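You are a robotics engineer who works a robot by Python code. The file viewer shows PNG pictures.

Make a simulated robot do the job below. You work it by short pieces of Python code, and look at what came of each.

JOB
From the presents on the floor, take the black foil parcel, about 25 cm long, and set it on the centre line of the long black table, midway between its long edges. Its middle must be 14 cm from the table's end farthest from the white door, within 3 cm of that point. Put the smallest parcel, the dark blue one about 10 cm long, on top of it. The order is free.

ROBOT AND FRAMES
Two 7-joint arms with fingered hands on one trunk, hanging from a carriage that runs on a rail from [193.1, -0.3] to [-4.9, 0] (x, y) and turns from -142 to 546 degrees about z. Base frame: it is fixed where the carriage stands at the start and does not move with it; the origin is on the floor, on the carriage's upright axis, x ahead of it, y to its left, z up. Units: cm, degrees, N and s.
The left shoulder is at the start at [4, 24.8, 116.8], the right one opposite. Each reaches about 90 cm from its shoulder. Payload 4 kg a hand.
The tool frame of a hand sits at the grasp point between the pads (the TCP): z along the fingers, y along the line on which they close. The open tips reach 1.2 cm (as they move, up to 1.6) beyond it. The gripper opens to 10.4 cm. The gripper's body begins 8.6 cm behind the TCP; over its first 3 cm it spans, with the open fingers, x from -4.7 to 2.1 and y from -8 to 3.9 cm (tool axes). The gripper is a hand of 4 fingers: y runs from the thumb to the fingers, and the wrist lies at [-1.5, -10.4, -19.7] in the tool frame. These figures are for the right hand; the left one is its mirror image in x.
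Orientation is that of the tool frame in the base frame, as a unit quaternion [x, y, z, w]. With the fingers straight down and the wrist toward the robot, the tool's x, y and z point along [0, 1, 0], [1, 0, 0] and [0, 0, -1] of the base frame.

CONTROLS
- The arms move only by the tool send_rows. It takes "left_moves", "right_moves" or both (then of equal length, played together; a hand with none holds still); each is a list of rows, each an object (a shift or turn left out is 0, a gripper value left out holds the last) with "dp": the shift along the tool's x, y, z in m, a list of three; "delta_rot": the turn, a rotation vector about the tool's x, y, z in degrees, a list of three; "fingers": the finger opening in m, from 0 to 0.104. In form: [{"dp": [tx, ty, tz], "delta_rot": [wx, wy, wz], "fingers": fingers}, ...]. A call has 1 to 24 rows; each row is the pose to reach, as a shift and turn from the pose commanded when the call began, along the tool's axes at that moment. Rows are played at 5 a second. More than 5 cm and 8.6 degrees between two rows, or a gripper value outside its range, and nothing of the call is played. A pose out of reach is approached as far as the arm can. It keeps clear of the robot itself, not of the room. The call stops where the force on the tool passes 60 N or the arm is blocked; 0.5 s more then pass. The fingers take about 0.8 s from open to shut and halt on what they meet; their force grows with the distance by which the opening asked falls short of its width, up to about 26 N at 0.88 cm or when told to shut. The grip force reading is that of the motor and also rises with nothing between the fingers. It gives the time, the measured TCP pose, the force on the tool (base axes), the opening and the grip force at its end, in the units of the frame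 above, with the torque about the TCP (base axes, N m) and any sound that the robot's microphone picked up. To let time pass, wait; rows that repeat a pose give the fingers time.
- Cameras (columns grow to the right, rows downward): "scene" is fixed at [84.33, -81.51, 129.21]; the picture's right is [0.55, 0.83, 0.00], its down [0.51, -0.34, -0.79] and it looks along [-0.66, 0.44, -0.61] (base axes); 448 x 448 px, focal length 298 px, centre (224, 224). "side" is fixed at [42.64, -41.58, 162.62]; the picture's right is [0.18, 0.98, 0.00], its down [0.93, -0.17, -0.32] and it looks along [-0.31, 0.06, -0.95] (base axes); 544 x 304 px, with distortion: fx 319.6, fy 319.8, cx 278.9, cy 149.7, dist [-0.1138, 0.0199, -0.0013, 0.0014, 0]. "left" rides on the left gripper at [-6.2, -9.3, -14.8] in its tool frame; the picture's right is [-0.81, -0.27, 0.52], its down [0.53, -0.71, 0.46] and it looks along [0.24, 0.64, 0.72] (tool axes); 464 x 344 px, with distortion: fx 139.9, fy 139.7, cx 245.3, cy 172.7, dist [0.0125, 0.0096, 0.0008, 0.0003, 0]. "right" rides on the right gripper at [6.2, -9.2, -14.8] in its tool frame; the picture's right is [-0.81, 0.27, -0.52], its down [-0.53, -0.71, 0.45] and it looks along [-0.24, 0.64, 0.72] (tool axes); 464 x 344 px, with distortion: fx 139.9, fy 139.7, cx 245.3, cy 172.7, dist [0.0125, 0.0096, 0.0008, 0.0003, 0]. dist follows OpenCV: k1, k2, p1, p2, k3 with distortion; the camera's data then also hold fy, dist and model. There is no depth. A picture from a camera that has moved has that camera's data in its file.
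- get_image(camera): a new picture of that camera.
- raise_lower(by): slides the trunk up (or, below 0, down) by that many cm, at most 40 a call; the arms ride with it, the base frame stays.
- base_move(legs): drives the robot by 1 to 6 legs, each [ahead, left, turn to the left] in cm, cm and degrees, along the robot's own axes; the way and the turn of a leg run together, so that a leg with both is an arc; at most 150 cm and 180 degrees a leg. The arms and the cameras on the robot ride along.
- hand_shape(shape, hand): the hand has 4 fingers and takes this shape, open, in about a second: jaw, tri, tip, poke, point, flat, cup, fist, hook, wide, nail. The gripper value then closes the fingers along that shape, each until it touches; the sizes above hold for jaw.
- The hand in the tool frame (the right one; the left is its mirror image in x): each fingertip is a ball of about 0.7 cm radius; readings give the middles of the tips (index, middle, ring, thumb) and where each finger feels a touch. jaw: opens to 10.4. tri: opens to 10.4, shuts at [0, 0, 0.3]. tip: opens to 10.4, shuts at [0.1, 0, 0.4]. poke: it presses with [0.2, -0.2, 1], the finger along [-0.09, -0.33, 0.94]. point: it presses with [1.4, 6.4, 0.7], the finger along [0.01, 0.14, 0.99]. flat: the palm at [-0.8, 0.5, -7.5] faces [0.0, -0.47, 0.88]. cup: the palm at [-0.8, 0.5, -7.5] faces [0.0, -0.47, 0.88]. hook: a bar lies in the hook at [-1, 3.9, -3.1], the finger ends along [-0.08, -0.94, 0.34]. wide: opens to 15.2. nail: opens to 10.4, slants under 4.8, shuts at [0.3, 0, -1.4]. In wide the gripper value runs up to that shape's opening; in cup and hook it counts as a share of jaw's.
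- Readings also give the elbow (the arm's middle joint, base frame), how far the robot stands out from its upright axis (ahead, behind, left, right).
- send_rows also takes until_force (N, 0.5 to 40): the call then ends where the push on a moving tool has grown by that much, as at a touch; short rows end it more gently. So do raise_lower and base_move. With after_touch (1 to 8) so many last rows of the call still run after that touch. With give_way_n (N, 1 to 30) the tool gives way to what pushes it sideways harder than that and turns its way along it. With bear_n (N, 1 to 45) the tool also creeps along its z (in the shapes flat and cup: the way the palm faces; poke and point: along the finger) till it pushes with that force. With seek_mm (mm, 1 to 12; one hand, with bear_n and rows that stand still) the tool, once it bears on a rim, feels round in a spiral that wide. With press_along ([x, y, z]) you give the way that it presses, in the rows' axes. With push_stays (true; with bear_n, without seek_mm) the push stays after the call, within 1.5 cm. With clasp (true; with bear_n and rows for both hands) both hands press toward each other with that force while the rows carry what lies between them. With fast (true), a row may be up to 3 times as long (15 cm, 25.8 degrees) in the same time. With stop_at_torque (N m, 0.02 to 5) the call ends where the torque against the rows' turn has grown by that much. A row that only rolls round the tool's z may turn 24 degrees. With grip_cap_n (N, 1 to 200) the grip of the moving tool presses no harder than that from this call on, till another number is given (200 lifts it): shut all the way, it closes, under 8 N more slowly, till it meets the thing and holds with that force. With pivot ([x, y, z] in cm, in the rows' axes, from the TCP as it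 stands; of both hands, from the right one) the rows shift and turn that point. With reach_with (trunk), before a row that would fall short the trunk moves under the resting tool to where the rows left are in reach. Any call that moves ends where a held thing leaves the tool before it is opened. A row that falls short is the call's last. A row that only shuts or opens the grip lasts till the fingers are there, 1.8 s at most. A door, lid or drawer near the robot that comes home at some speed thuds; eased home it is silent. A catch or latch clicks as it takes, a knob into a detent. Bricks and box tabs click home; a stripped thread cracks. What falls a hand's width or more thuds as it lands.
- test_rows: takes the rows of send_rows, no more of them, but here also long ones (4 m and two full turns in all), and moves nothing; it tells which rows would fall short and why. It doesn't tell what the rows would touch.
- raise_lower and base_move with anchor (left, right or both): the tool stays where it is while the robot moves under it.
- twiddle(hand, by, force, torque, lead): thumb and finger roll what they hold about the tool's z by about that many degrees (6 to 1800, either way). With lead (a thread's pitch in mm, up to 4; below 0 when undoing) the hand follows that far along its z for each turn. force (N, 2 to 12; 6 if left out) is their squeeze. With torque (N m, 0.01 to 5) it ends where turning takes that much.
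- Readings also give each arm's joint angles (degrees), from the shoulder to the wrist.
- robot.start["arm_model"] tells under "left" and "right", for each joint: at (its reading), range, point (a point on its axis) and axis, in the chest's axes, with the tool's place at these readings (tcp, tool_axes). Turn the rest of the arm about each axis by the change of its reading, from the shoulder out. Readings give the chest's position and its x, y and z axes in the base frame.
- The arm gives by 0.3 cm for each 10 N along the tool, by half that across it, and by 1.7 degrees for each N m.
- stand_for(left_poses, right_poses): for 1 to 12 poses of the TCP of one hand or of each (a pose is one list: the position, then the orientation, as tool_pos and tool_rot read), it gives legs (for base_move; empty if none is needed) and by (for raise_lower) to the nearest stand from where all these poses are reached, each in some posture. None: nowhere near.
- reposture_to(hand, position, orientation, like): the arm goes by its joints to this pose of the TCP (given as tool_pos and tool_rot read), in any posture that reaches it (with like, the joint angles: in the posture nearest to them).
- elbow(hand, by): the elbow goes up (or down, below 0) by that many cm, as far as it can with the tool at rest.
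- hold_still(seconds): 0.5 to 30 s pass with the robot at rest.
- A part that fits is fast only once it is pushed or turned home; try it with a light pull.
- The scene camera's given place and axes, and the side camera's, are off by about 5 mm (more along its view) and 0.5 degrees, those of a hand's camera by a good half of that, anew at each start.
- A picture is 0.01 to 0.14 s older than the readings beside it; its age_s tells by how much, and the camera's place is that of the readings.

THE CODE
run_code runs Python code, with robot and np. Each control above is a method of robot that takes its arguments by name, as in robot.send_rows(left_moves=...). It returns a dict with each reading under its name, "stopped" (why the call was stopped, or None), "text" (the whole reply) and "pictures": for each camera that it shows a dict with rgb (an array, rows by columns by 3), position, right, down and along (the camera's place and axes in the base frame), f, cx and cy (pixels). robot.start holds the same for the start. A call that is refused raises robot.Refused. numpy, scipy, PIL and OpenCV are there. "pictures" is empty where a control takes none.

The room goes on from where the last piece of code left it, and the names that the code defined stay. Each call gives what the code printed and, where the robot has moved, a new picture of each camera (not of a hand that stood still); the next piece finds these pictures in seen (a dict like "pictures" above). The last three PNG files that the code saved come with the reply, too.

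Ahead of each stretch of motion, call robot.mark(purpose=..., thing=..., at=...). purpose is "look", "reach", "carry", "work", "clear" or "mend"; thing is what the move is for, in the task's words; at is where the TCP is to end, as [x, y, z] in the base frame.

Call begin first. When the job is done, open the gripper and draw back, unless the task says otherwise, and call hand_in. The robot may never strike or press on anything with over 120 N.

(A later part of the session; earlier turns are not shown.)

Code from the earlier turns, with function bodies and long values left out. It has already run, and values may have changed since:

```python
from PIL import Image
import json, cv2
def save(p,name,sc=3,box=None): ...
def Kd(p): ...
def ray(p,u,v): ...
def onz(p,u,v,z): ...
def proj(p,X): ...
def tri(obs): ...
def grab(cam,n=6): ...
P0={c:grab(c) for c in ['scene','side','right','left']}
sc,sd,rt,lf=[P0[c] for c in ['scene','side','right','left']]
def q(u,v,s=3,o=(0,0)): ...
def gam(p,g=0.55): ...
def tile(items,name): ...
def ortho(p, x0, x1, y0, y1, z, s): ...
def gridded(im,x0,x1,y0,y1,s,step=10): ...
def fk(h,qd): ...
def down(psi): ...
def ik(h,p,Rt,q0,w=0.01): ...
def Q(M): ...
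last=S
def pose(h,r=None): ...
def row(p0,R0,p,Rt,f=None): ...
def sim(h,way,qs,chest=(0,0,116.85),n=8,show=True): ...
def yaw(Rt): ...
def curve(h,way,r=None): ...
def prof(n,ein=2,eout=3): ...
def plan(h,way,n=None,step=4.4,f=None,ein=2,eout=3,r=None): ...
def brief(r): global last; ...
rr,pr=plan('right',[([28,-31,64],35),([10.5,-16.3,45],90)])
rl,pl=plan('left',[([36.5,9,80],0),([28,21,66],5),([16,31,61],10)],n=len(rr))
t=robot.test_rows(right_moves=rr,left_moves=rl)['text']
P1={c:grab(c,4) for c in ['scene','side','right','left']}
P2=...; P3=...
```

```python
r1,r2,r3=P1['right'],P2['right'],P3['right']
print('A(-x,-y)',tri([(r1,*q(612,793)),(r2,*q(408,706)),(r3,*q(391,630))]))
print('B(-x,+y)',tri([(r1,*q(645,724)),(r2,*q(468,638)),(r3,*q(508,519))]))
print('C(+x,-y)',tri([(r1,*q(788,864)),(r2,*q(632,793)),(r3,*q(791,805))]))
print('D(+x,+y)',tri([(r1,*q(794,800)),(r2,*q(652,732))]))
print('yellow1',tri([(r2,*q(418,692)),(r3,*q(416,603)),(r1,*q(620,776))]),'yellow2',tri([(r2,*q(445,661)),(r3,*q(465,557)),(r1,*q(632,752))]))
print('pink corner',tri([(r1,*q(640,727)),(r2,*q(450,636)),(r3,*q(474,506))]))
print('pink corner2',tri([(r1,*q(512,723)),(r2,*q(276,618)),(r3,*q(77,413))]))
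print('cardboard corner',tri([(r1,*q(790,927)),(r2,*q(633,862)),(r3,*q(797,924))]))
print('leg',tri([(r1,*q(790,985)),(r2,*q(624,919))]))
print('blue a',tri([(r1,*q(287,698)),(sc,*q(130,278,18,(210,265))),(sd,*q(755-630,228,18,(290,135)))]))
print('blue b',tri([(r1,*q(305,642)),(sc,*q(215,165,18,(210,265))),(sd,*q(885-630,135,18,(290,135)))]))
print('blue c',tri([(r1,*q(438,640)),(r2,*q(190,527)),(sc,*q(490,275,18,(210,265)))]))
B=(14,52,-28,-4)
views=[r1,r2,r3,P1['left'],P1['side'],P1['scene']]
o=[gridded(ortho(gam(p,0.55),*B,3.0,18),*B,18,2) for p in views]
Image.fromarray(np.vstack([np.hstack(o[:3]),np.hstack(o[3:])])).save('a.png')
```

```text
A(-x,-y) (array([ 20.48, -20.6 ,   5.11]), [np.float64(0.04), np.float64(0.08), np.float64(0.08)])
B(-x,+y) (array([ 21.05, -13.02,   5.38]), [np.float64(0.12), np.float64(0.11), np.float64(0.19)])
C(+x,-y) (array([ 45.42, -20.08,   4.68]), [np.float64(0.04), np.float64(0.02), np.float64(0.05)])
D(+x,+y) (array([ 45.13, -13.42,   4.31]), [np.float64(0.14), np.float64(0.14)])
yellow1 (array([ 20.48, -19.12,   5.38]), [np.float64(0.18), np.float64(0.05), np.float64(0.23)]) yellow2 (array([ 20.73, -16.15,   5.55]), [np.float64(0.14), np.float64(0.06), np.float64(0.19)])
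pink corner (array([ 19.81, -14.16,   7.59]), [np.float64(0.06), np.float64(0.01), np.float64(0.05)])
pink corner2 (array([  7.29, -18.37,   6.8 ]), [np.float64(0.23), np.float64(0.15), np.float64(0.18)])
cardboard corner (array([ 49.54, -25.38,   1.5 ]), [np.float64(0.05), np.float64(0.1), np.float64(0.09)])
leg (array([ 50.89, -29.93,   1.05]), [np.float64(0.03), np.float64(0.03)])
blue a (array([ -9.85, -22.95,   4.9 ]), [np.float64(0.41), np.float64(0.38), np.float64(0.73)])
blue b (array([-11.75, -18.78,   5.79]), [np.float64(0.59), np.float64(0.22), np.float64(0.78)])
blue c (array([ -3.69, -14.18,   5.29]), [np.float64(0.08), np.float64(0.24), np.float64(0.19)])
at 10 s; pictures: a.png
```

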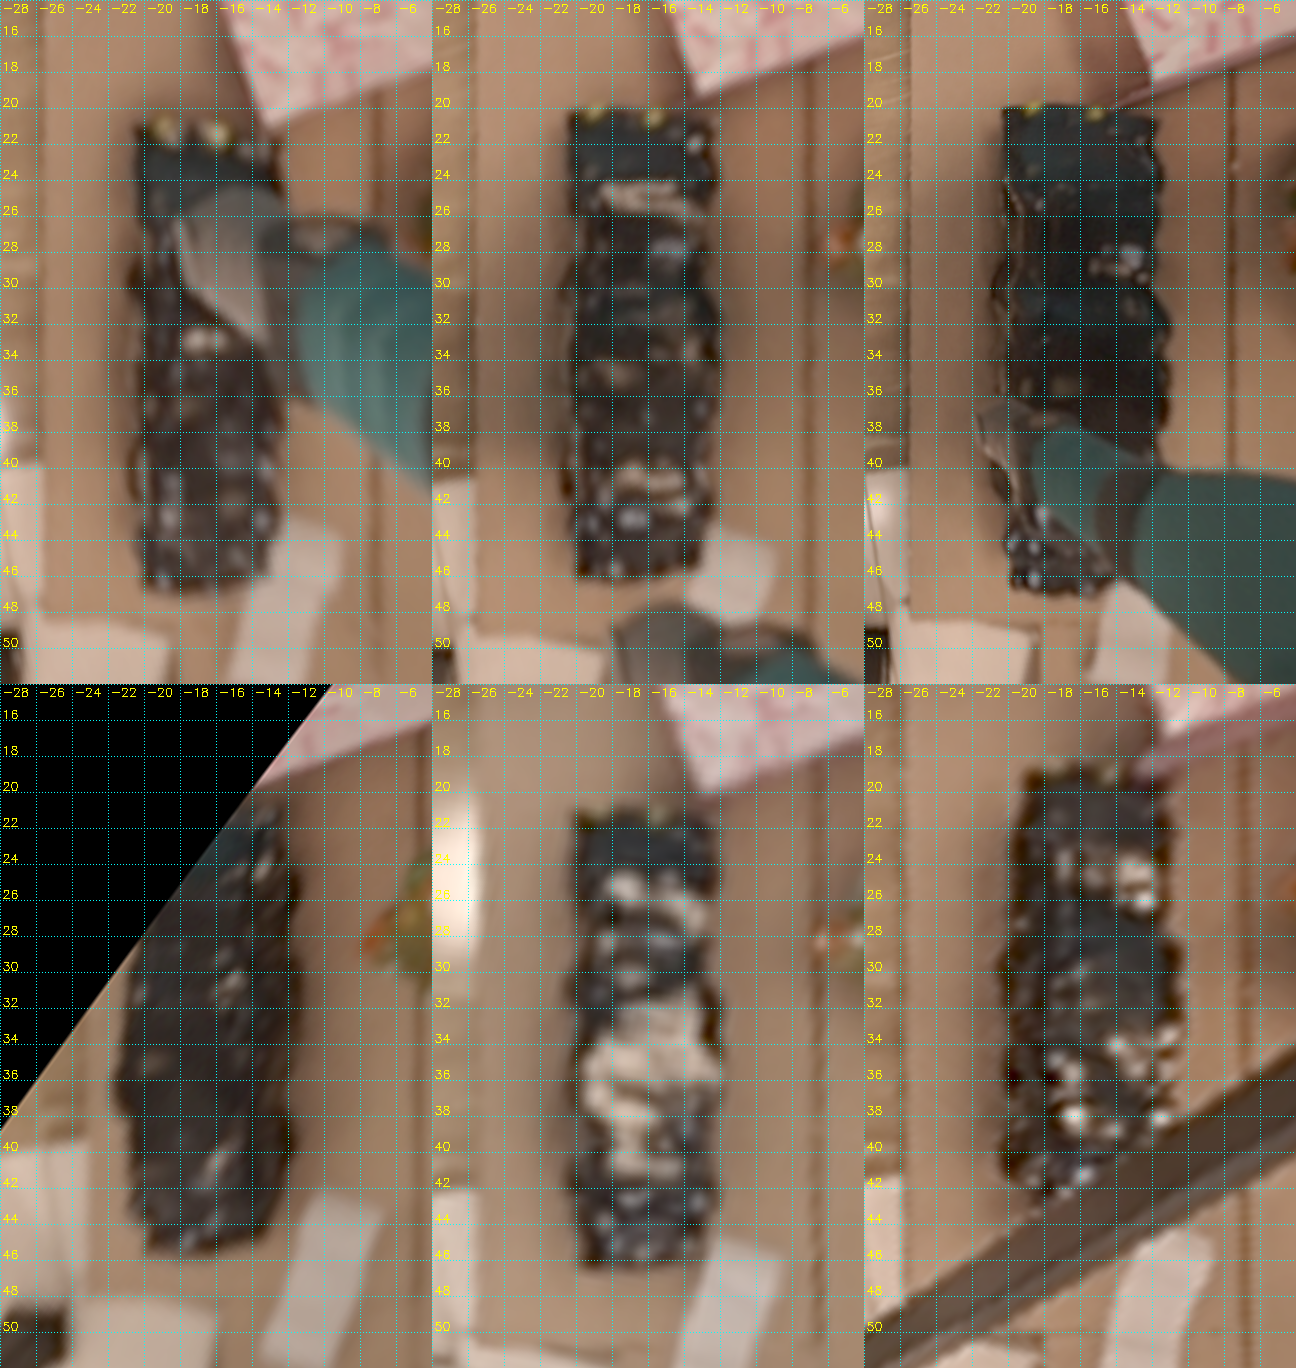

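```python
def ncc_depth(pa,pb,box,zs,s=6):
    out=[]
    for z in zs:
        a=ortho(pa,*box,z,s).astype(float).mean(2); b=ortho(pb,*box,z,s).astype(float).mean(2)
        a=cv2.GaussianBlur(a,(0,0),2)-cv2.GaussianBlur(a,(0,0),10); b=cv2.GaussianBlur(b,(0,0),2)-cv2.GaussianBlur(b,(0,0),10)
        out.append(np.corrcoef(a.ravel(),b.ravel())[0,1])
    i=int(np.argmax(out)); return round(zs[i],2),round(out[i],2)
zs=np.arange(-2,4,0.1)
for nm,box in (('floor tile edge',(36,46,-33,-27.5)),('floor wood',(18,32,-34,-27)),('floor wood2',(2,16,-36,-27)),('card edge',(20,36,-27.5,-23)),('card seam',(24,32,-9,-5.5)),('tiles',(52,66,-26,-16))):
    print(nm,ncc_depth(r2,r3,box,zs),ncc_depth(r1,r2,box,zs),ncc_depth(r1,r3,box,zs))
# silhouettes: cross-section by carving
def mask(p):
    im=p['rgb'].astype(float); return im
allv={'r2':r2,'r3':r3,'l1':P1['left'],'sd':P1['side'],'sc':P1['scene'],'r0':P0['right'],'l0':P0['left']}
import matplotlib; matplotlib.use('Agg'); import matplotlib.pyplot as plt
fig,ax=plt.subplots(2,3,figsize=(15,8))
ys=np.arange(-25,-8,0.1); zz=np.arange(-1,11,0.1); Y,Z=np.meshgrid(ys,zz)
for a,x in zip(ax.ravel(),(24,28,31,33,35,41)):
    acc=np.zeros(Y.shape)
    for k,p in allv.items():
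        uv=proj(p,np.stack([np.full(Y.size,x),Y.ravel(),Z.ravel()],1))-0.5
        im=cv2.GaussianBlur(p['rgb'],(0,0),0.5).astype(np.float32)
        c=cv2.remap(im,uv[:,0].reshape(Y.shape).astype(np.float32),uv[:,1].reshape(Y.shape).astype(np.float32),cv2.INTER_LINEAR)
        card=((c[...,0]-c[...,2])>14)&(c[...,0]>45)&(c[...,0]>1.35*c[...,2])
        acc+=~card
    a.imshow(acc,origin='lower',extent=(-25,-8,-1,11)); a.set_title(str(x)); a.grid(alpha=.3)
plt.tight_layout(); plt.savefig('a.png',dpi=90)
```

```text
floor tile edge (np.float64(0.7), np.float64(0.32)) (np.float64(2.1), np.float64(0.26)) (np.float64(-2.0), np.float64(0.39))
floor wood (np.float64(-2.0), np.float64(0.25)) (np.float64(0.5), np.float64(0.93)) (np.float64(-0.6), np.float64(0.26))
floor wood2 (np.float64(0.7), np.float64(0.01)) (np.float64(0.2), np.float64(0.31)) (np.float64(0.1), np.float64(0.11))
card edge (np.float64(-0.3), np.float64(0.88)) (np.float64(0.5), np.float64(0.94)) (np.float64(0.2), np.float64(0.78))
card seam (np.float64(0.9), np.float64(0.92)) (np.float64(-0.4), np.float64(0.67)) (np.float64(0.8), np.float64(0.44))
tiles (np.float64(0.4), np.float64(0.97)) (np.float64(0.6), np.float64(0.97)) (np.float64(0.8), np.float64(0.97))
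Traceback (most recent call last):
  File "code13", line 16, in <module>
    import matplotlib; matplotlib.use('Agg'); import matplotlib.pyplot as plt
    ^^^^^^^^^^^^^^^^^
ModuleNotFoundError: No module named 'matplotlib'
at 10 s; pictures: none, as the robot has not moved
```

```python
def carve(views,c,dirv,offs,name,half=8,zr=(-1,11),s=25,thr=1.3):
    dirv=np.array(dirv,float); nv=np.array([-dirv[1],dirv[0]])
    ys=np.arange(-half,half,1/s); zz=np.arange(zr[1],zr[0],-1/s); Y,Z=np.meshgrid(ys,zz); outs=[]
    for o in offs:
        acc=np.zeros(Y.shape)
        XY=np.array(c)+o*dirv+Y.ravel()[:,None]*nv
        for k,p in views.items():
            uv=proj(p,np.c_[XY,Z.ravel()])-0.5
            im=p['rgb'].astype(np.float32)
            cc=cv2.remap(im,uv[:,0].reshape(Y.shape).astype(np.float32),uv[:,1].reshape(Y.shape).astype(np.float32),cv2.INTER_LINEAR)
            card=((cc[...,0]-cc[...,2])>14)&(cc[...,0]>45)&(cc[...,0]>thr*cc[...,2])
            acc+=~card
        im=cv2.applyColorMap((255*(acc/len(views))**2).astype(np.uint8),cv2.COLORMAP_VIRIDIS)[...,::-1].copy()
        for z in range(0,zr[1],2):
            r_=int((zr[1]-z)*s); im[r_,::4]=255; cv2.putText(im,str(z),(2,r_-2),0,0.4,(255,255,255))
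        for y in range(-half+2,half,2):
            c_=int((y+half)*s); im[::4,c_]=255; cv2.putText(im,str(y),(c_+2,12),0,0.4,(255,255,255))
        cv2.putText(im,'o=%g'%o,(20,35),0,0.6,(255,0,0),2); outs.append(im)
    Image.fromarray(np.vstack([np.hstack(outs[:3]),np.hstack(outs[3:])])).save(name)
carve(allv,(33,-16.8),(1,0),(-9,-5,-2,0,2,8),'a.png')
save(gam(r3,0.45),'b.png',8,(120,160,290,290))
```

```text
at 10 s; pictures: a.png, b.png
```

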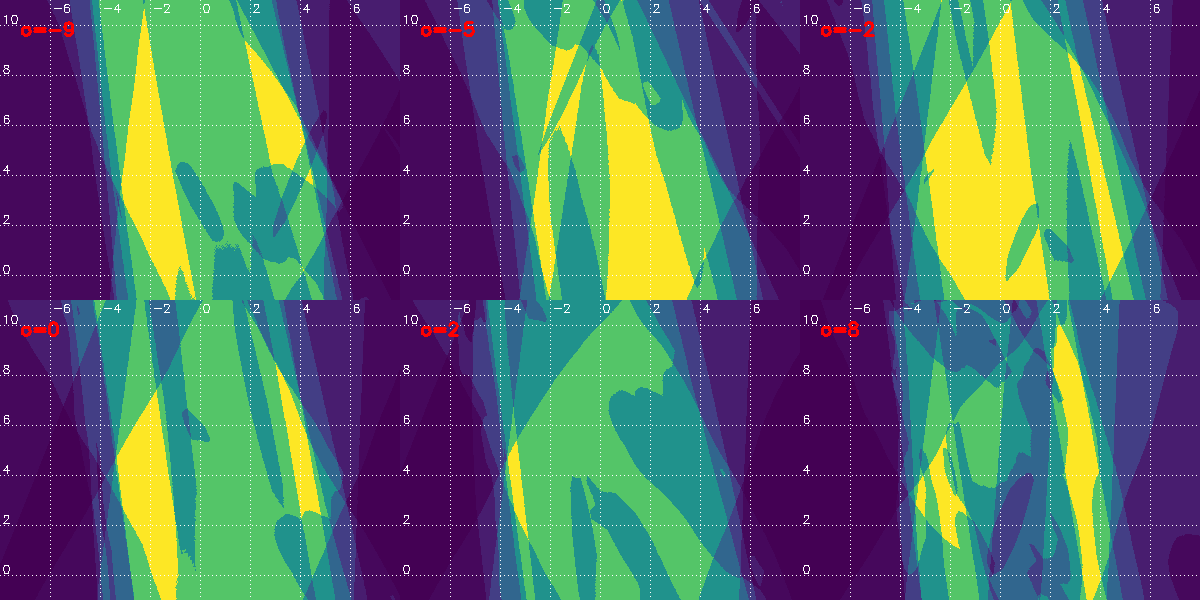

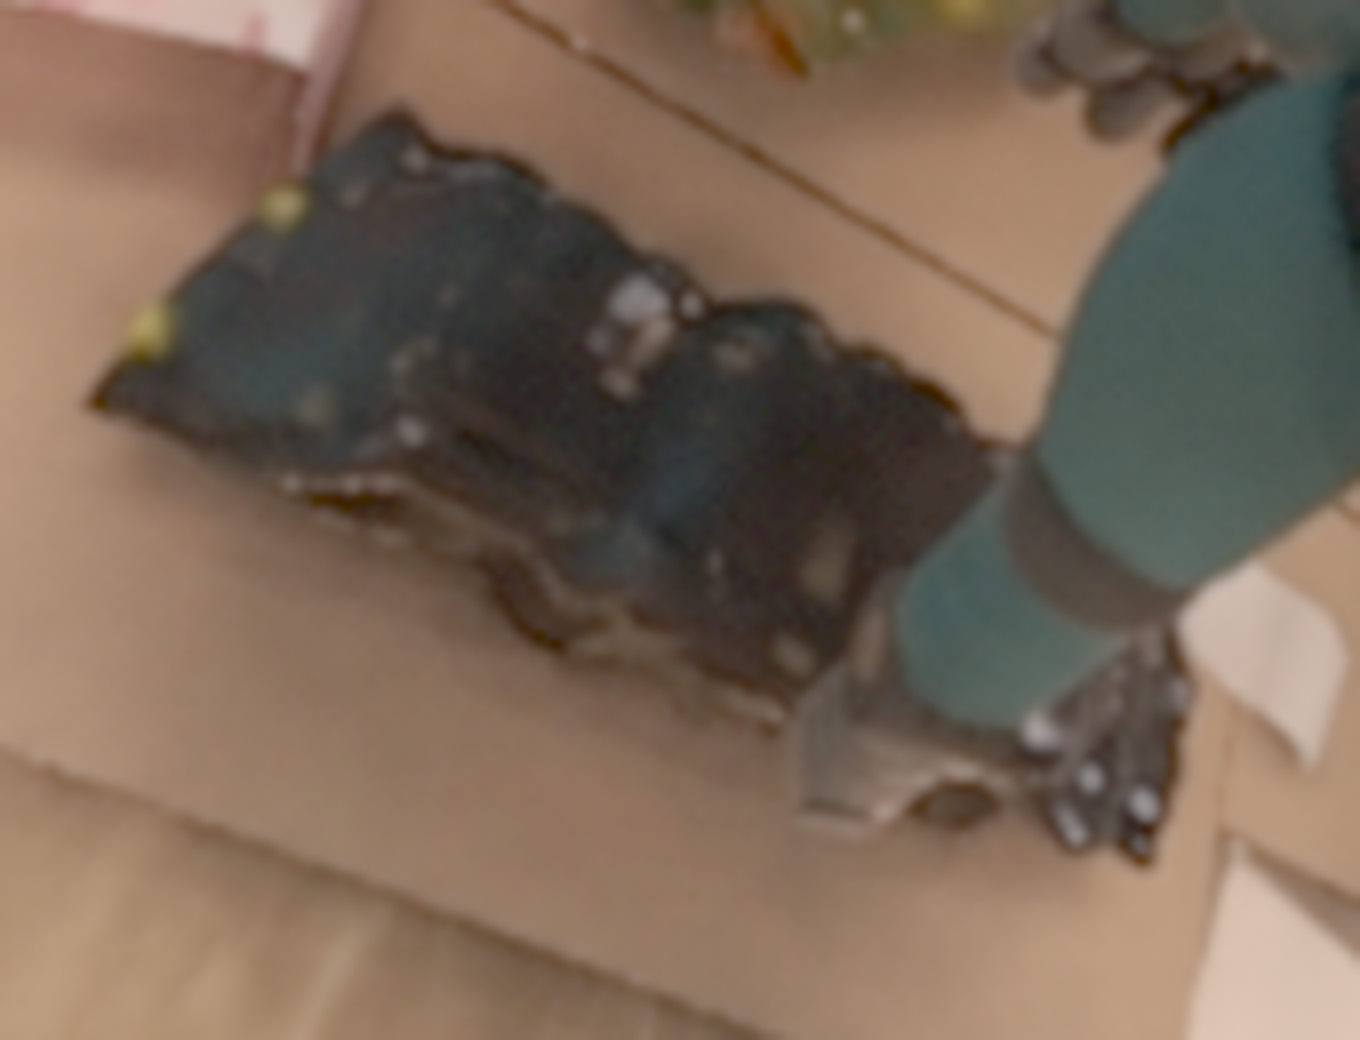

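```python
robot.mark(purpose='reach',thing='black foil parcel',at=[32.5,-16.65,3.3])
rr,pr=plan('right',[([32.5,-16.65,8.5],90)],n=3,ein=1,eout=1)
brief(robot.send_rows(right_moves=rr))
if last['stopped'] is None:
    rr,pr=plan('right',[([32.5,-16.65,3.3],90)],n=3,ein=0,eout=1)
    brief(robot.send_rows(right_moves=rr,until_force=6))
    print(last['right_fingertips'])
    P4={c:grab(c,3) for c in ['right']}
    save(gam(P4['right'],0.55),'a.png',3)
```

```text
stopped: None
  t 10.7
  right_tool_pos [32.58, -16.76, 8.51]
  right_contact_force [-1.0, 0.1, -0.1]
  right_moment [0.01, 0.03, 0.01]
  right_width 10.36
  right_grasp_force 0.0
  right_joint angles [-15.7, 27.8, -44.6, 65.3, 86.0, -29.0, -114.3]
  right_elbow [19.86, -38.44, 58.69]
  left_tool_pos [38.09, 31.14, 32.07]
  left_elbow [9.29, 50.29, 75.04]
  trunk travel left (down, up) [0.0, 76.3]
  robot x, y, heading [21.54, -0.11, 0.1]
  stands out [24.1, 20.0, 58.4, 46.1]
  yaw 89.9 z axis [ 0.     0.002 -1.   ]
  right joints allow a turn about the tool's z of [70.0, -210.0]
stopped: None
  t 13.2
  right_tool_pos [32.41, -16.72, 3.41]
  right_contact_force [-0.2, 1.9, 2.0]
  right_moment [0.08, 0.02, 0.04]
  right_width 10.37
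  right_grasp_force 0.1
  right_joint angles [-9.8, 16.0, -38.2, 41.7, 96.0, -33.0, -136.8]
  right_elbow [22.83, -32.13, 56.07]
  left_tool_pos [37.92, 31.08, 32.23]
  left_elbow [9.29, 50.29, 75.04]
  trunk travel left (down, up) [0.0, 76.3]
  robot x, y, heading [21.54, -0.11, 0.1]
  stands out [24.1, 20.0, 58.4, 39.4]
  yaw 89.8 z axis [ 0.     0.002 -1.   ]
  right_touch [[0.74, 4.47, -1.69], None, None, None]
  right joints allow a turn about the tool's z of [80.0, -110.0]
[[0.6, 5.96, 0.28], [-1.12, 5.9, 0.37], [-2.85, 5.88, 0.0], [-0.04, -5.96, 0.22]]
at 13 s; pictures: scene, right, side, a.png
```

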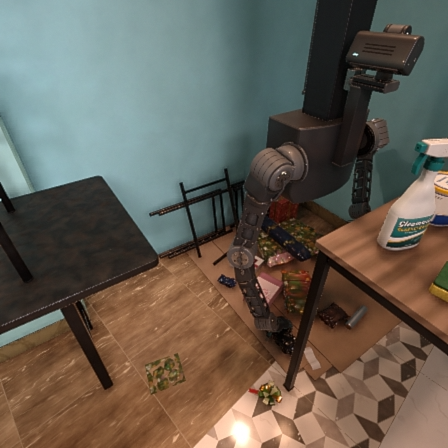

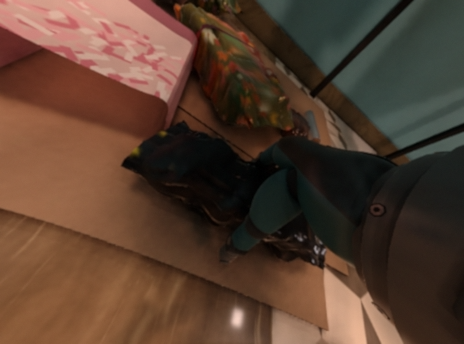

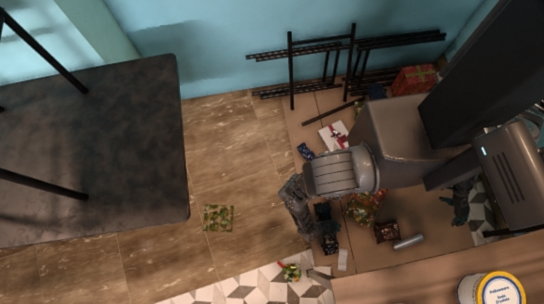

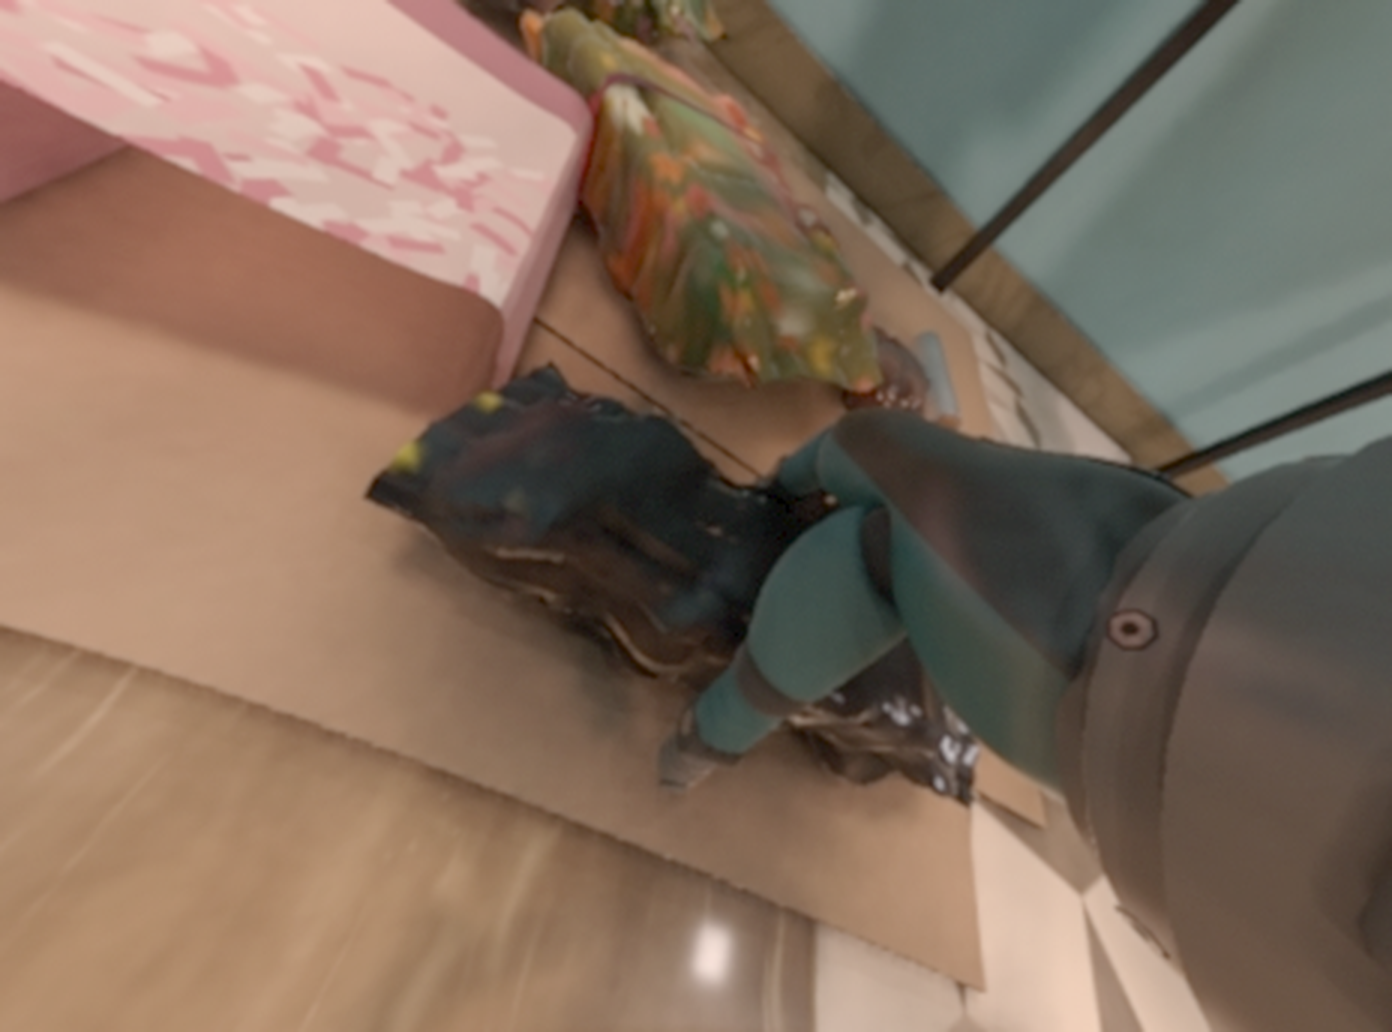

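```python
p0,R0=pose('right')
g=row(p0,R0,[32.45,-16.4,3.3],down(90),0.0)
brief(robot.send_rows(right_moves=[g,g,g,g],grip_cap_n=18))
print(last['right_fingertips'])
P5={c:grab(c,3) for c in ['right']}
save(gam(P5['right'],0.55),'a.png',3)
```

```text
stopped: None
  t 14.4
  right_tool_pos [32.46, -16.3, 3.23]
  right_contact_force [-0.1, -0.8, -0.1]
  right_moment [-0.01, 0.02, -0.02]
  right_width 8.31
  right_grasp_force 12.6
  right_joint angles [-9.2, 15.3, -38.4, 40.7, 95.6, -33.1, -137.1]
  right_elbow [23.11, -31.63, 55.97]
  left_tool_pos [37.92, 31.03, 32.22]
  left_elbow [9.29, 50.29, 75.04]
  trunk travel left (down, up) [0.0, 76.3]
  robot x, y, heading [21.54, -0.11, 0.1]
  stands out [24.1, 20.0, 58.4, 39.0]
  yaw 90.5 z axis [-0.     0.002 -1.   ]
  left_mean force [-0.07, 0.11, -0.02]
  right_mean force [0.0, 0.28, -0.15]
  right_touch [None, None, [-2.67, 3.99, -0.02], [-0.02, -3.9, 0.29]]
  right joints allow a turn about the tool's z of [70.0, -90.0]
[[0.59, 5.89, 0.3], [-1.06, 4.67, 0.45], [-2.77, 4.63, 0.08], [0.11, -4.59, 0.32]]
at 14 s; pictures: scene, right, side, a.png
```

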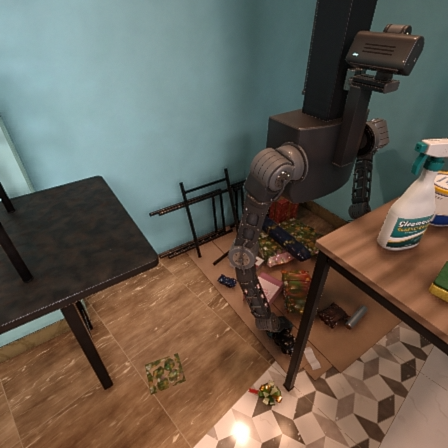

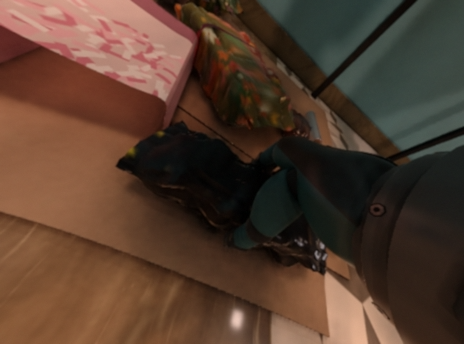

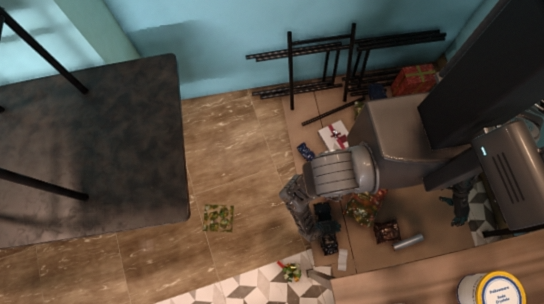

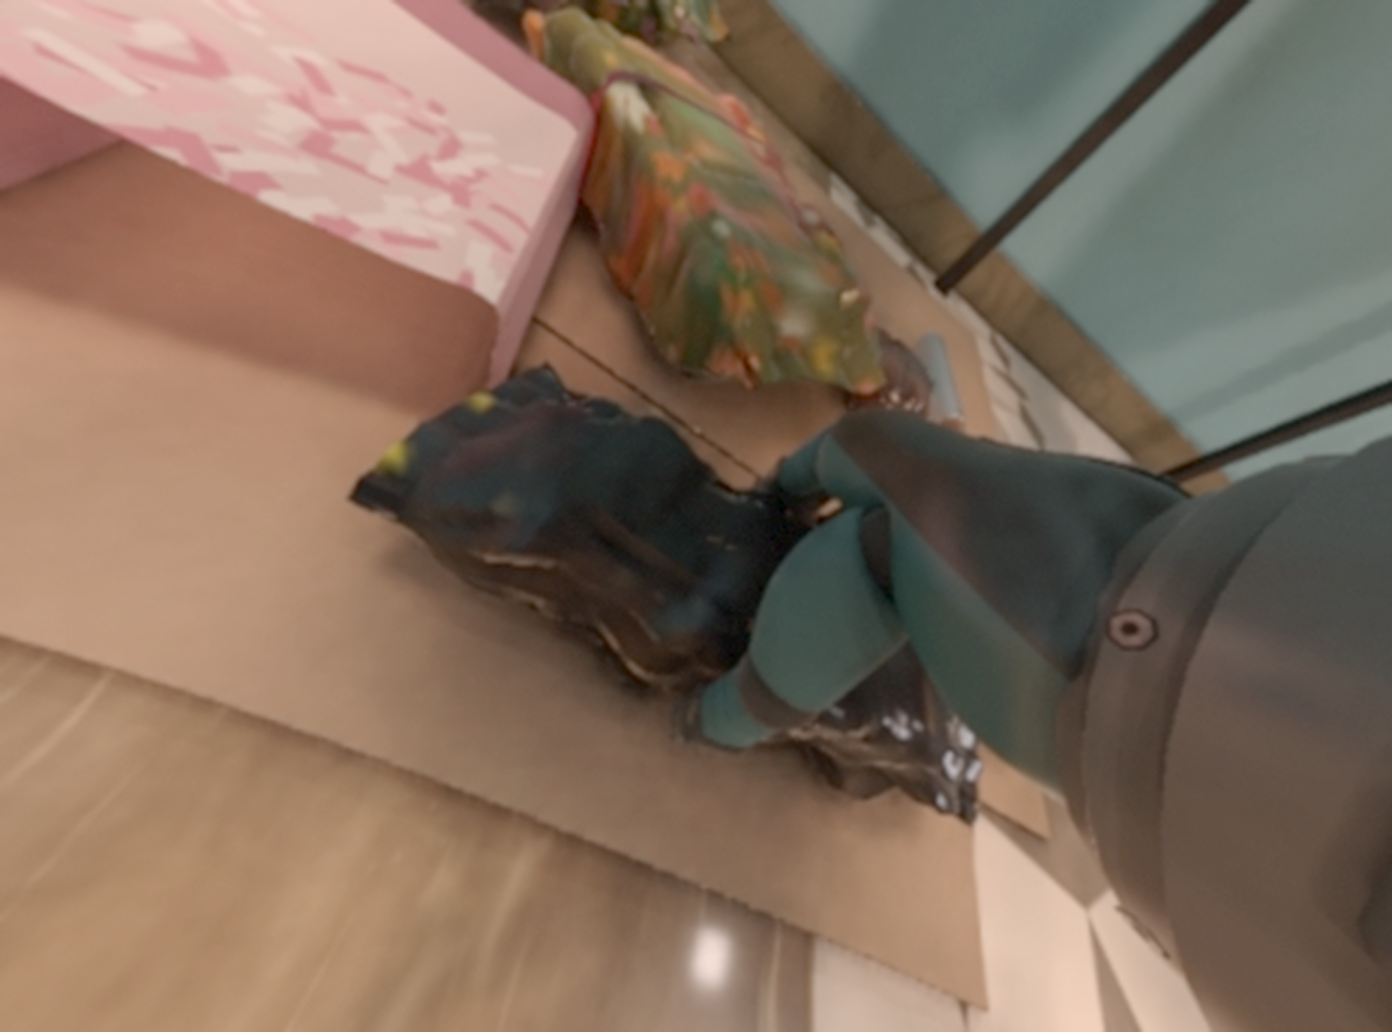

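```python
robot.mark(purpose='carry',thing='black foil parcel',at=[1.6,-78,77.5])
rr,pr=plan('right',[([33.0,-16.6,6],90),([33.0,-18,13],90)],n=6,ein=3,eout=1)
print(pr.round(1))
brief(robot.send_rows(right_moves=rr))
print(last['right_fingertips'])
P6={c:grab(c,3) for c in ['right']}
save(gam(P6['right'],0.55),'a.png',3)
```

```text
[[ 32.6 -16.4   3.8  90.3]
 [ 32.9 -16.5   5.   90.1]
 [ 33.  -16.7   6.9  90. ]
 [ 33.  -17.2   9.4  90. ]
 [ 33.  -17.7  11.8  90. ]
 [ 33.  -18.   13.   90. ]]
stopped: None
  t 16.1
  right_tool_pos [33.24, -17.75, 12.9]
  right_contact_force [-0.5, 0.2, -2.2]
  right_moment [0.01, 0.02, -0.01]
  right_width 7.68
  right_grasp_force 17.6
  right_joint angles [-18.3, 36.7, -46.3, 79.8, 78.2, -28.2, -99.4]
  right_elbow [19.35, -42.42, 61.14]
  left_tool_pos [38.01, 31.15, 32.07]
  left_elbow [9.29, 50.29, 75.04]
  trunk travel left (down, up) [0.0, 76.3]
  robot x, y, heading [21.54, -0.11, 0.1]
  stands out [24.1, 20.0, 58.5, 50.6]
  yaw 89.8 z axis [-0.    -0.002 -1.   ]
  right_touch [[0.66, 4.22, -1.76], [-1.12, 4.07, 0.46], [-2.66, 4.06, 0.02], [0.06, -3.8, 0.32]]
  right joints allow a turn about the tool's z of [90.0, -210.0]
[[0.68, 5.17, 0.51], [-1.12, 4.69, 0.39], [-2.77, 4.63, 0.08], [0.12, -4.27, 0.32]]
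at 16 s; pictures: scene, right, side, a.png
```

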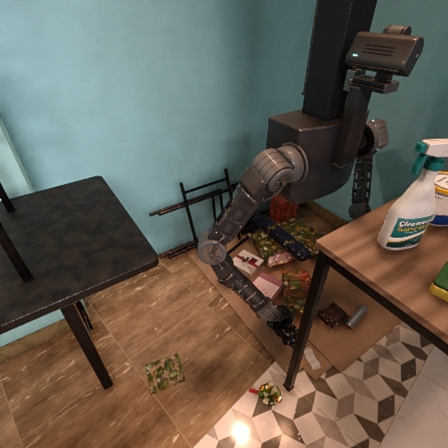

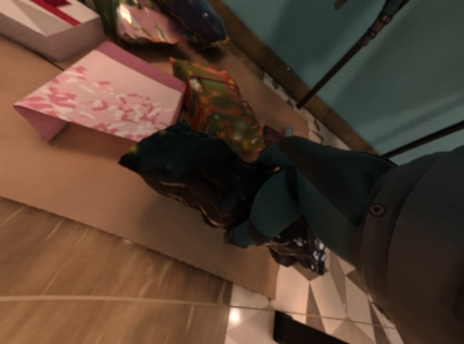

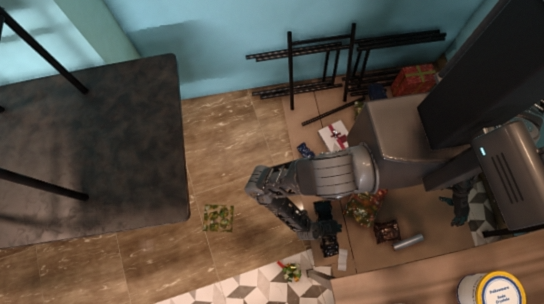

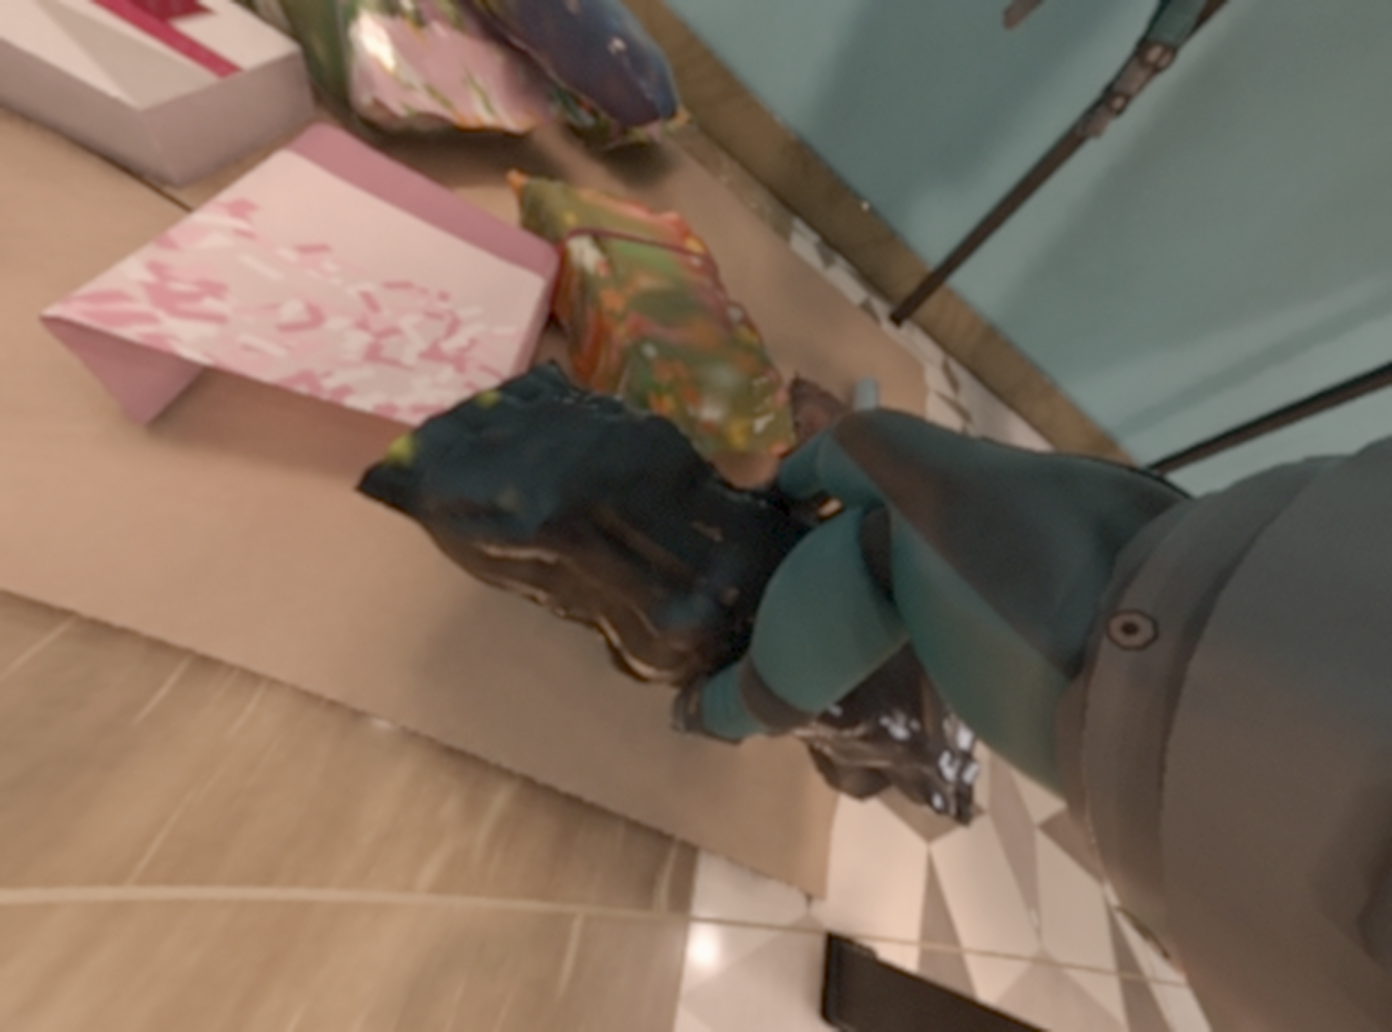

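```python
def shifted(r,d):
    r2_=dict(r); r2_['right_tool_pos']=list(np.array(r['right_tool_pos'])+d); return r2_
for up,xc in ((29,0),(35,0)):
    d=np.array([xc-21.54,0,up]); rs=shifted(last,d)
    way=[([18,-34,66],55),([14,-48,84],22),([7,-64,87],6),([1.6,-78,83],0)]
    rr,pr=plan('right',way,r=rs)
    print(len(rr)); 
    qq=np.array(last['right_joint angles']); ch=np.array([xc,0,87.85+up])
    for i,p in enumerate(pr):
        qq,e=ik('right',p[:3]-ch,down(p[3]),qq)
        if i%2==1: print(p.round(0),qq.round(0),round(e,2),(fk('right',qq)[2][3]+ch).round(0))
    print(robot.test_rows(right_moves=rr[:24])['text'].split('right fingertips')[0])
```

```text
23
[ 13. -20.  45.  86.] [-21.  42. -43.  87.  78. -28. -93.] 0.0 [ -3. -45.  92.]
[ 16. -24.  52.  76.] [-28.  54. -36. 102.  78. -24. -79.] 0.01 [ -3. -50.  98.]
[ 17. -29.  59.  66.] [-40.  70. -26. 114.  83. -14. -66.] 0.01 [ -2. -55. 106.]
[ 18. -34.  66.  55.] [-45.  99. -32. 123.  89.  14. -46.] 0.03 [  8. -57. 118.]
[ 17. -38.  73.  44.] [-37. 120. -50. 132.  90.  34. -31.] 0.01 [ 14. -54. 127.]
[ 16. -43.  80.  32.] [-32. 135. -65. 137.  87.  48. -16.] 0.01 [ 16. -50. 134.]
[ 13. -49.  85.  20.] [-30. 141. -78. 134.  82.  59.  -1.] 0.0 [ 16. -48. 137.]
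[ 10. -57.  86.  11.] [-31. 138. -86. 123.  79.  67.  10.] 0.0 [ 16. -49. 136.]
[  7. -65.  87.   6.] [-31. 131. -92. 109.  78.  73.  20.] 0.0 [ 14. -51. 133.]
[  4. -72.  85.   2.] [-31. 120. -95.  91.  78.  76.  29.] 0.0 [ 11. -54. 129.]
[  2. -77.  83.   0.] [-31. 111. -96.  77.  79.  78.  35.] 0.0 [  8. -56. 125.]
every row is in reach

22
[ 13. -20.  51.  84.] [-21.  42. -43.  86.  80. -27. -95.] 0.0 [ -3. -45.  98.]
[ 16. -26.  57.  73.] [-28.  53. -35.  98.  85. -23. -84.] 0.0 [ -4. -50. 103.]
[ 18. -31.  63.  61.] [-41.  67. -25. 108.  95. -13. -77.] 0.01 [ -3. -54. 110.]
[ 18. -36.  69.  49.] [-66.  44.  17. 118.  85. -33. -72.] 0.04 [-15. -48. 111.]
[ 17. -41.  77.  37.] [-66.  21.  37. 127.  80. -54. -68.] 0.01 [-22. -38. 109.]
[ 15. -46.  83.  25.] [-66.  12.  52. 131.  84. -63. -62.] 0.0 [-24. -34. 108.]
[ 12. -53.  86.  15.] [-66.  12.  63. 124.  90. -66. -61.] 0.0 [-24. -34. 109.]
[  8. -61.  87.   8.] [-65.  15.  70. 113.  95. -69. -63.] 0.0 [-23. -36. 109.]
[  5. -69.  86.   3.] [-63.  22.  74.  96.  99. -71. -68.] 0.0 [-22. -40. 109.]
[  3. -75.  84.   1.] [-60.  30.  74.  77. 100. -73. -76.] 0.0 [-19. -44. 109.]
[  2. -78.  83.  -0.] [-57.  34.  73.  67. 101. -74. -80.] 0.0 [-17. -46. 108.]
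every row is in reach
at 16 s; pictures: scene, side
```

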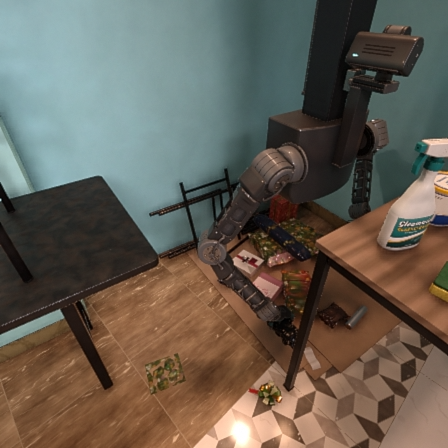

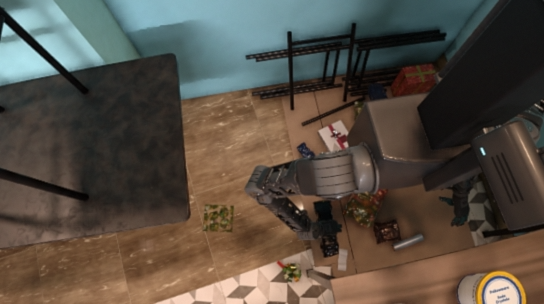

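```python
brief(robot.raise_lower(by=31))
if last['stopped'] is None:
    brief(robot.base_move(legs=[[-21.5,0,0]]))
for way in ([([21,-30,60],48),([22,-43,79],18),([13,-60,86.5],4),([1.6,-78,82.5],0)],
            [([18,-34,66],55),([14,-48,84],22),([7,-64,87],6),([1.6,-78,83],0)]):
    rr,pr=plan('right',way)
    print(len(rr))
    qq=np.array(last['right_joint angles']); ch=np.array(last['chest position'])
    for i,p in enumerate(pr):
        qq,e=ik('right',p[:3]-ch,down(p[3]),qq)
        if i%2==1: print(p.round(0),qq.round(0),round(e,2),(fk('right',qq)[2][3]+ch).round(0))
    print(robot.test_rows(right_moves=rr[:24])['text'].split('right fingertips')[0])
```

```text
stopped: None
  t 20.4
  right_tool_pos [33.08, -17.8, 43.69]
  right_contact_force [-0.6, 0.0, -1.5]
  right_moment [-0.01, 0.03, -0.01]
  right_width 7.94
  right_grasp_force 17.9
  right_joint angles [-18.2, 36.8, -46.6, 79.9, 78.3, -28.1, -99.3]
  right_elbow [19.3, -42.6, 92.25]
  left_tool_pos [37.96, 31.05, 63.0]
  left_elbow [9.2, 50.08, 106.03]
  trunk travel left (down, up) [-31.0, 45.3]
  robot x, y, heading [21.54, -0.11, 0.1]
  stands out [24.1, 19.9, 58.5, 50.7]
  yaw 89.8 z axis [-0.    -0.002 -1.   ]
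  right_touch [[0.68, 4.26, -1.66], [-1.09, 4.11, 0.43], [-2.83, 4.04, -0.03], [0.06, -3.81, 0.22]]
stopped: None
  t 22.7
  right_tool_pos [11.25, -17.86, 43.78]
  right_contact_force [0.4, -0.4, -1.6]
  right_moment [0.0, 0.02, 0.0]
  right_width 7.94
  right_grasp_force 17.9
  right_joint angles [-18.2, 36.9, -46.6, 80.0, 78.2, -28.1, -99.2]
  right_elbow [-2.29, -42.4, 91.99]
  left_tool_pos [16.22, 31.17, 63.0]
  left_elbow [-12.37, 50.3, 106.37]
  trunk travel left (down, up) [-30.8, 45.5]
  robot x, y, heading [-0.27, -0.06, 0.1]
  stands out [24.2, 19.9, 58.6, 50.8]
  yaw 89.8 z axis [ 0.002 -0.002 -1.   ]
  right_touch [[0.65, 4.25, -1.65], [-1.1, 4.15, 0.37], [-2.69, 4.09, 0.03], [0.06, -3.93, 0.25]]
23
[ 14. -20.  46.  82.] [-21.  41. -43.  86.  79. -26. -92.] 0.0 [ -3. -45.  94.]
[ 18. -24.  52.  67.] [-29.  49. -33.  98.  75. -21. -73.] 0.01 [ -4. -48.  98.]
[ 21. -29.  58.  51.] [-44.  53. -15. 110.  66. -20. -51.] 0.01 [ -8. -50. 102.]
[ 21. -34.  66.  38.] [-63.  49.  10. 122.  62. -24. -38.] 0.01 [-13. -50. 106.]
[ 22. -38.  73.  27.] [-66.  29.  30. 132.  65. -43. -40.] 0.01 [-20. -42. 105.]
[ 22. -44.  80.  17.] [-66.  23.  46. 135.  71. -52. -35.] 0.0 [-21. -40. 105.]
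[ 19. -51.  84.  10.] [-66.  19.  60. 132.  82. -60. -39.] 0.0 [-22. -38. 105.]
[ 14. -58.  86.   5.] [-66.  18.  71. 123.  90. -66. -46.] 0.0 [-23. -37. 105.]
[ 10. -66.  86.   2.] [-65.  21.  76. 108.  96. -70. -55.] 0.0 [-22. -39. 105.]
[  5. -73.  85.   0.] [-63.  27.  78.  89.  99. -74. -66.] 0.0 [-20. -42. 105.]
[  2. -77.  83.   0.] [-61.  33.  78.  74. 101. -76. -75.] 0.0 [-18. -45. 105.]
every row is in reach

22
[ 13. -20.  47.  85.] [-21.  43. -43.  88.  79. -27. -93.] 0.0 [ -3. -45.  94.]
[ 16. -25.  54.  75.] [-29.  55. -35. 102.  81. -23. -80.] 0.01 [ -3. -50. 100.]
[ 18. -30.  61.  64.] [-41.  72. -26. 113.  89. -11. -69.] 0.01 [ -1. -55. 108.]
[ 18. -35.  68.  52.] [-39. 101. -40. 123.  86.  17. -41.] 0.01 [  8. -57. 120.]
[ 17. -40.  75.  40.] [-33. 120. -56. 132.  89.  36. -28.] 0.01 [ 13. -54. 129.]
[ 15. -45.  82.  27.] [-29. 134. -70. 136.  85.  50. -13.] 0.01 [ 15. -50. 136.]
[ 12. -52.  85.  16.] [-29. 137. -81. 129.  81.  60.   2.] 0.0 [ 15. -49. 137.]
[  9. -60.  87.   9.] [-30. 133. -88. 117.  79.  68.  13.] 0.0 [ 14. -51. 136.]
[  5. -68.  87.   4.] [-30. 124. -93. 100.  78.  73.  23.] 0.0 [ 12. -53. 132.]
[  3. -75.  84.   1.] [-30. 113. -94.  81.  78.  76.  32.] 0.0 [  9. -56. 127.]
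[  2. -78.  83.  -0.] [-31. 107. -95.  72.  78.  77.  37.] 0.0 [  7. -57. 124.]
every row is in reach
at 23 s; pictures: scene, right, left, side
```

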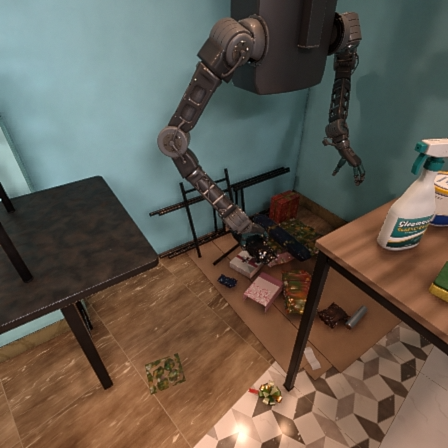

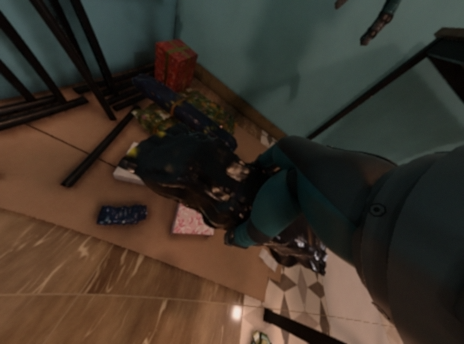

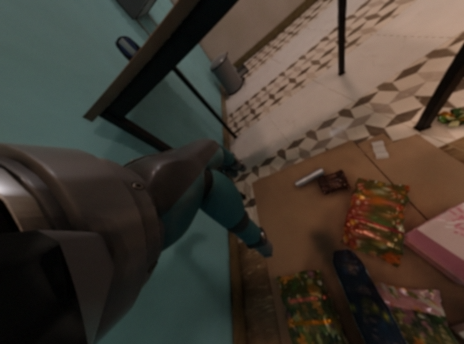

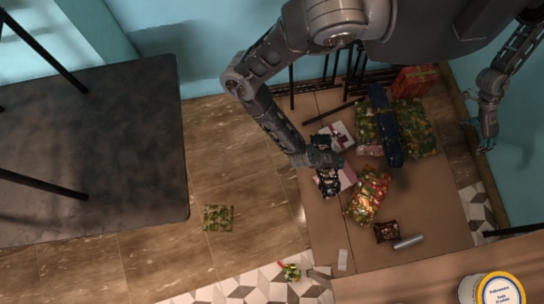

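```python
P7={c:grab(c,3) for c in ['right','side','scene']}
rr,pr=plan('right',[([21,-30,60],48),([22,-43,79],18),([13,-60,86.5],4),([1.6,-77.5,82.5],0)],n=24)
brief(robot.send_rows(right_moves=rr))
P8={c:grab(c,4) for c in ['right','side','scene']}
save(gam(P8['right'],0.6),'a.png',3)
save(gam(P8['side'],0.7),'b.png',5,(0,20,240,270))
save(gam(P8['scene'],0.7),'c.png',5,(0,90,220,340))
```

```text
stopped: None
  t 28.1
  right_tool_pos [1.97, -77.34, 82.6]
  right_contact_force [0.7, -0.9, -1.5]
  right_moment [-0.02, 0.03, -0.01]
  right_width 7.94
  right_grasp_force 18.2
  right_joint angles [-48.4, 31.4, 83.8, 73.8, 87.2, -85.4, -74.6]
  right_elbow [-15.32, -44.13, 100.9]
  left_tool_pos [16.19, 31.21, 63.01]
  left_elbow [-12.37, 50.3, 106.37]
  trunk travel left (down, up) [-30.8, 45.5]
  robot x, y, heading [-0.29, -0.06, 0.1]
  stands out [24.1, 23.3, 58.6, 83.6]
  yaw -0.0 z axis [-0.004 -0.001 -1.   ]
  right_touch [[0.72, 4.32, -1.7], [-1.13, 4.2, 0.45], [-2.83, 4.24, 0.07], [0.06, -3.8, 0.28]]
  right joints allow a turn about the tool's z of [280.0, -110.0]
at 28 s; pictures: scene, right, side, a.png, b.png, c.png
```

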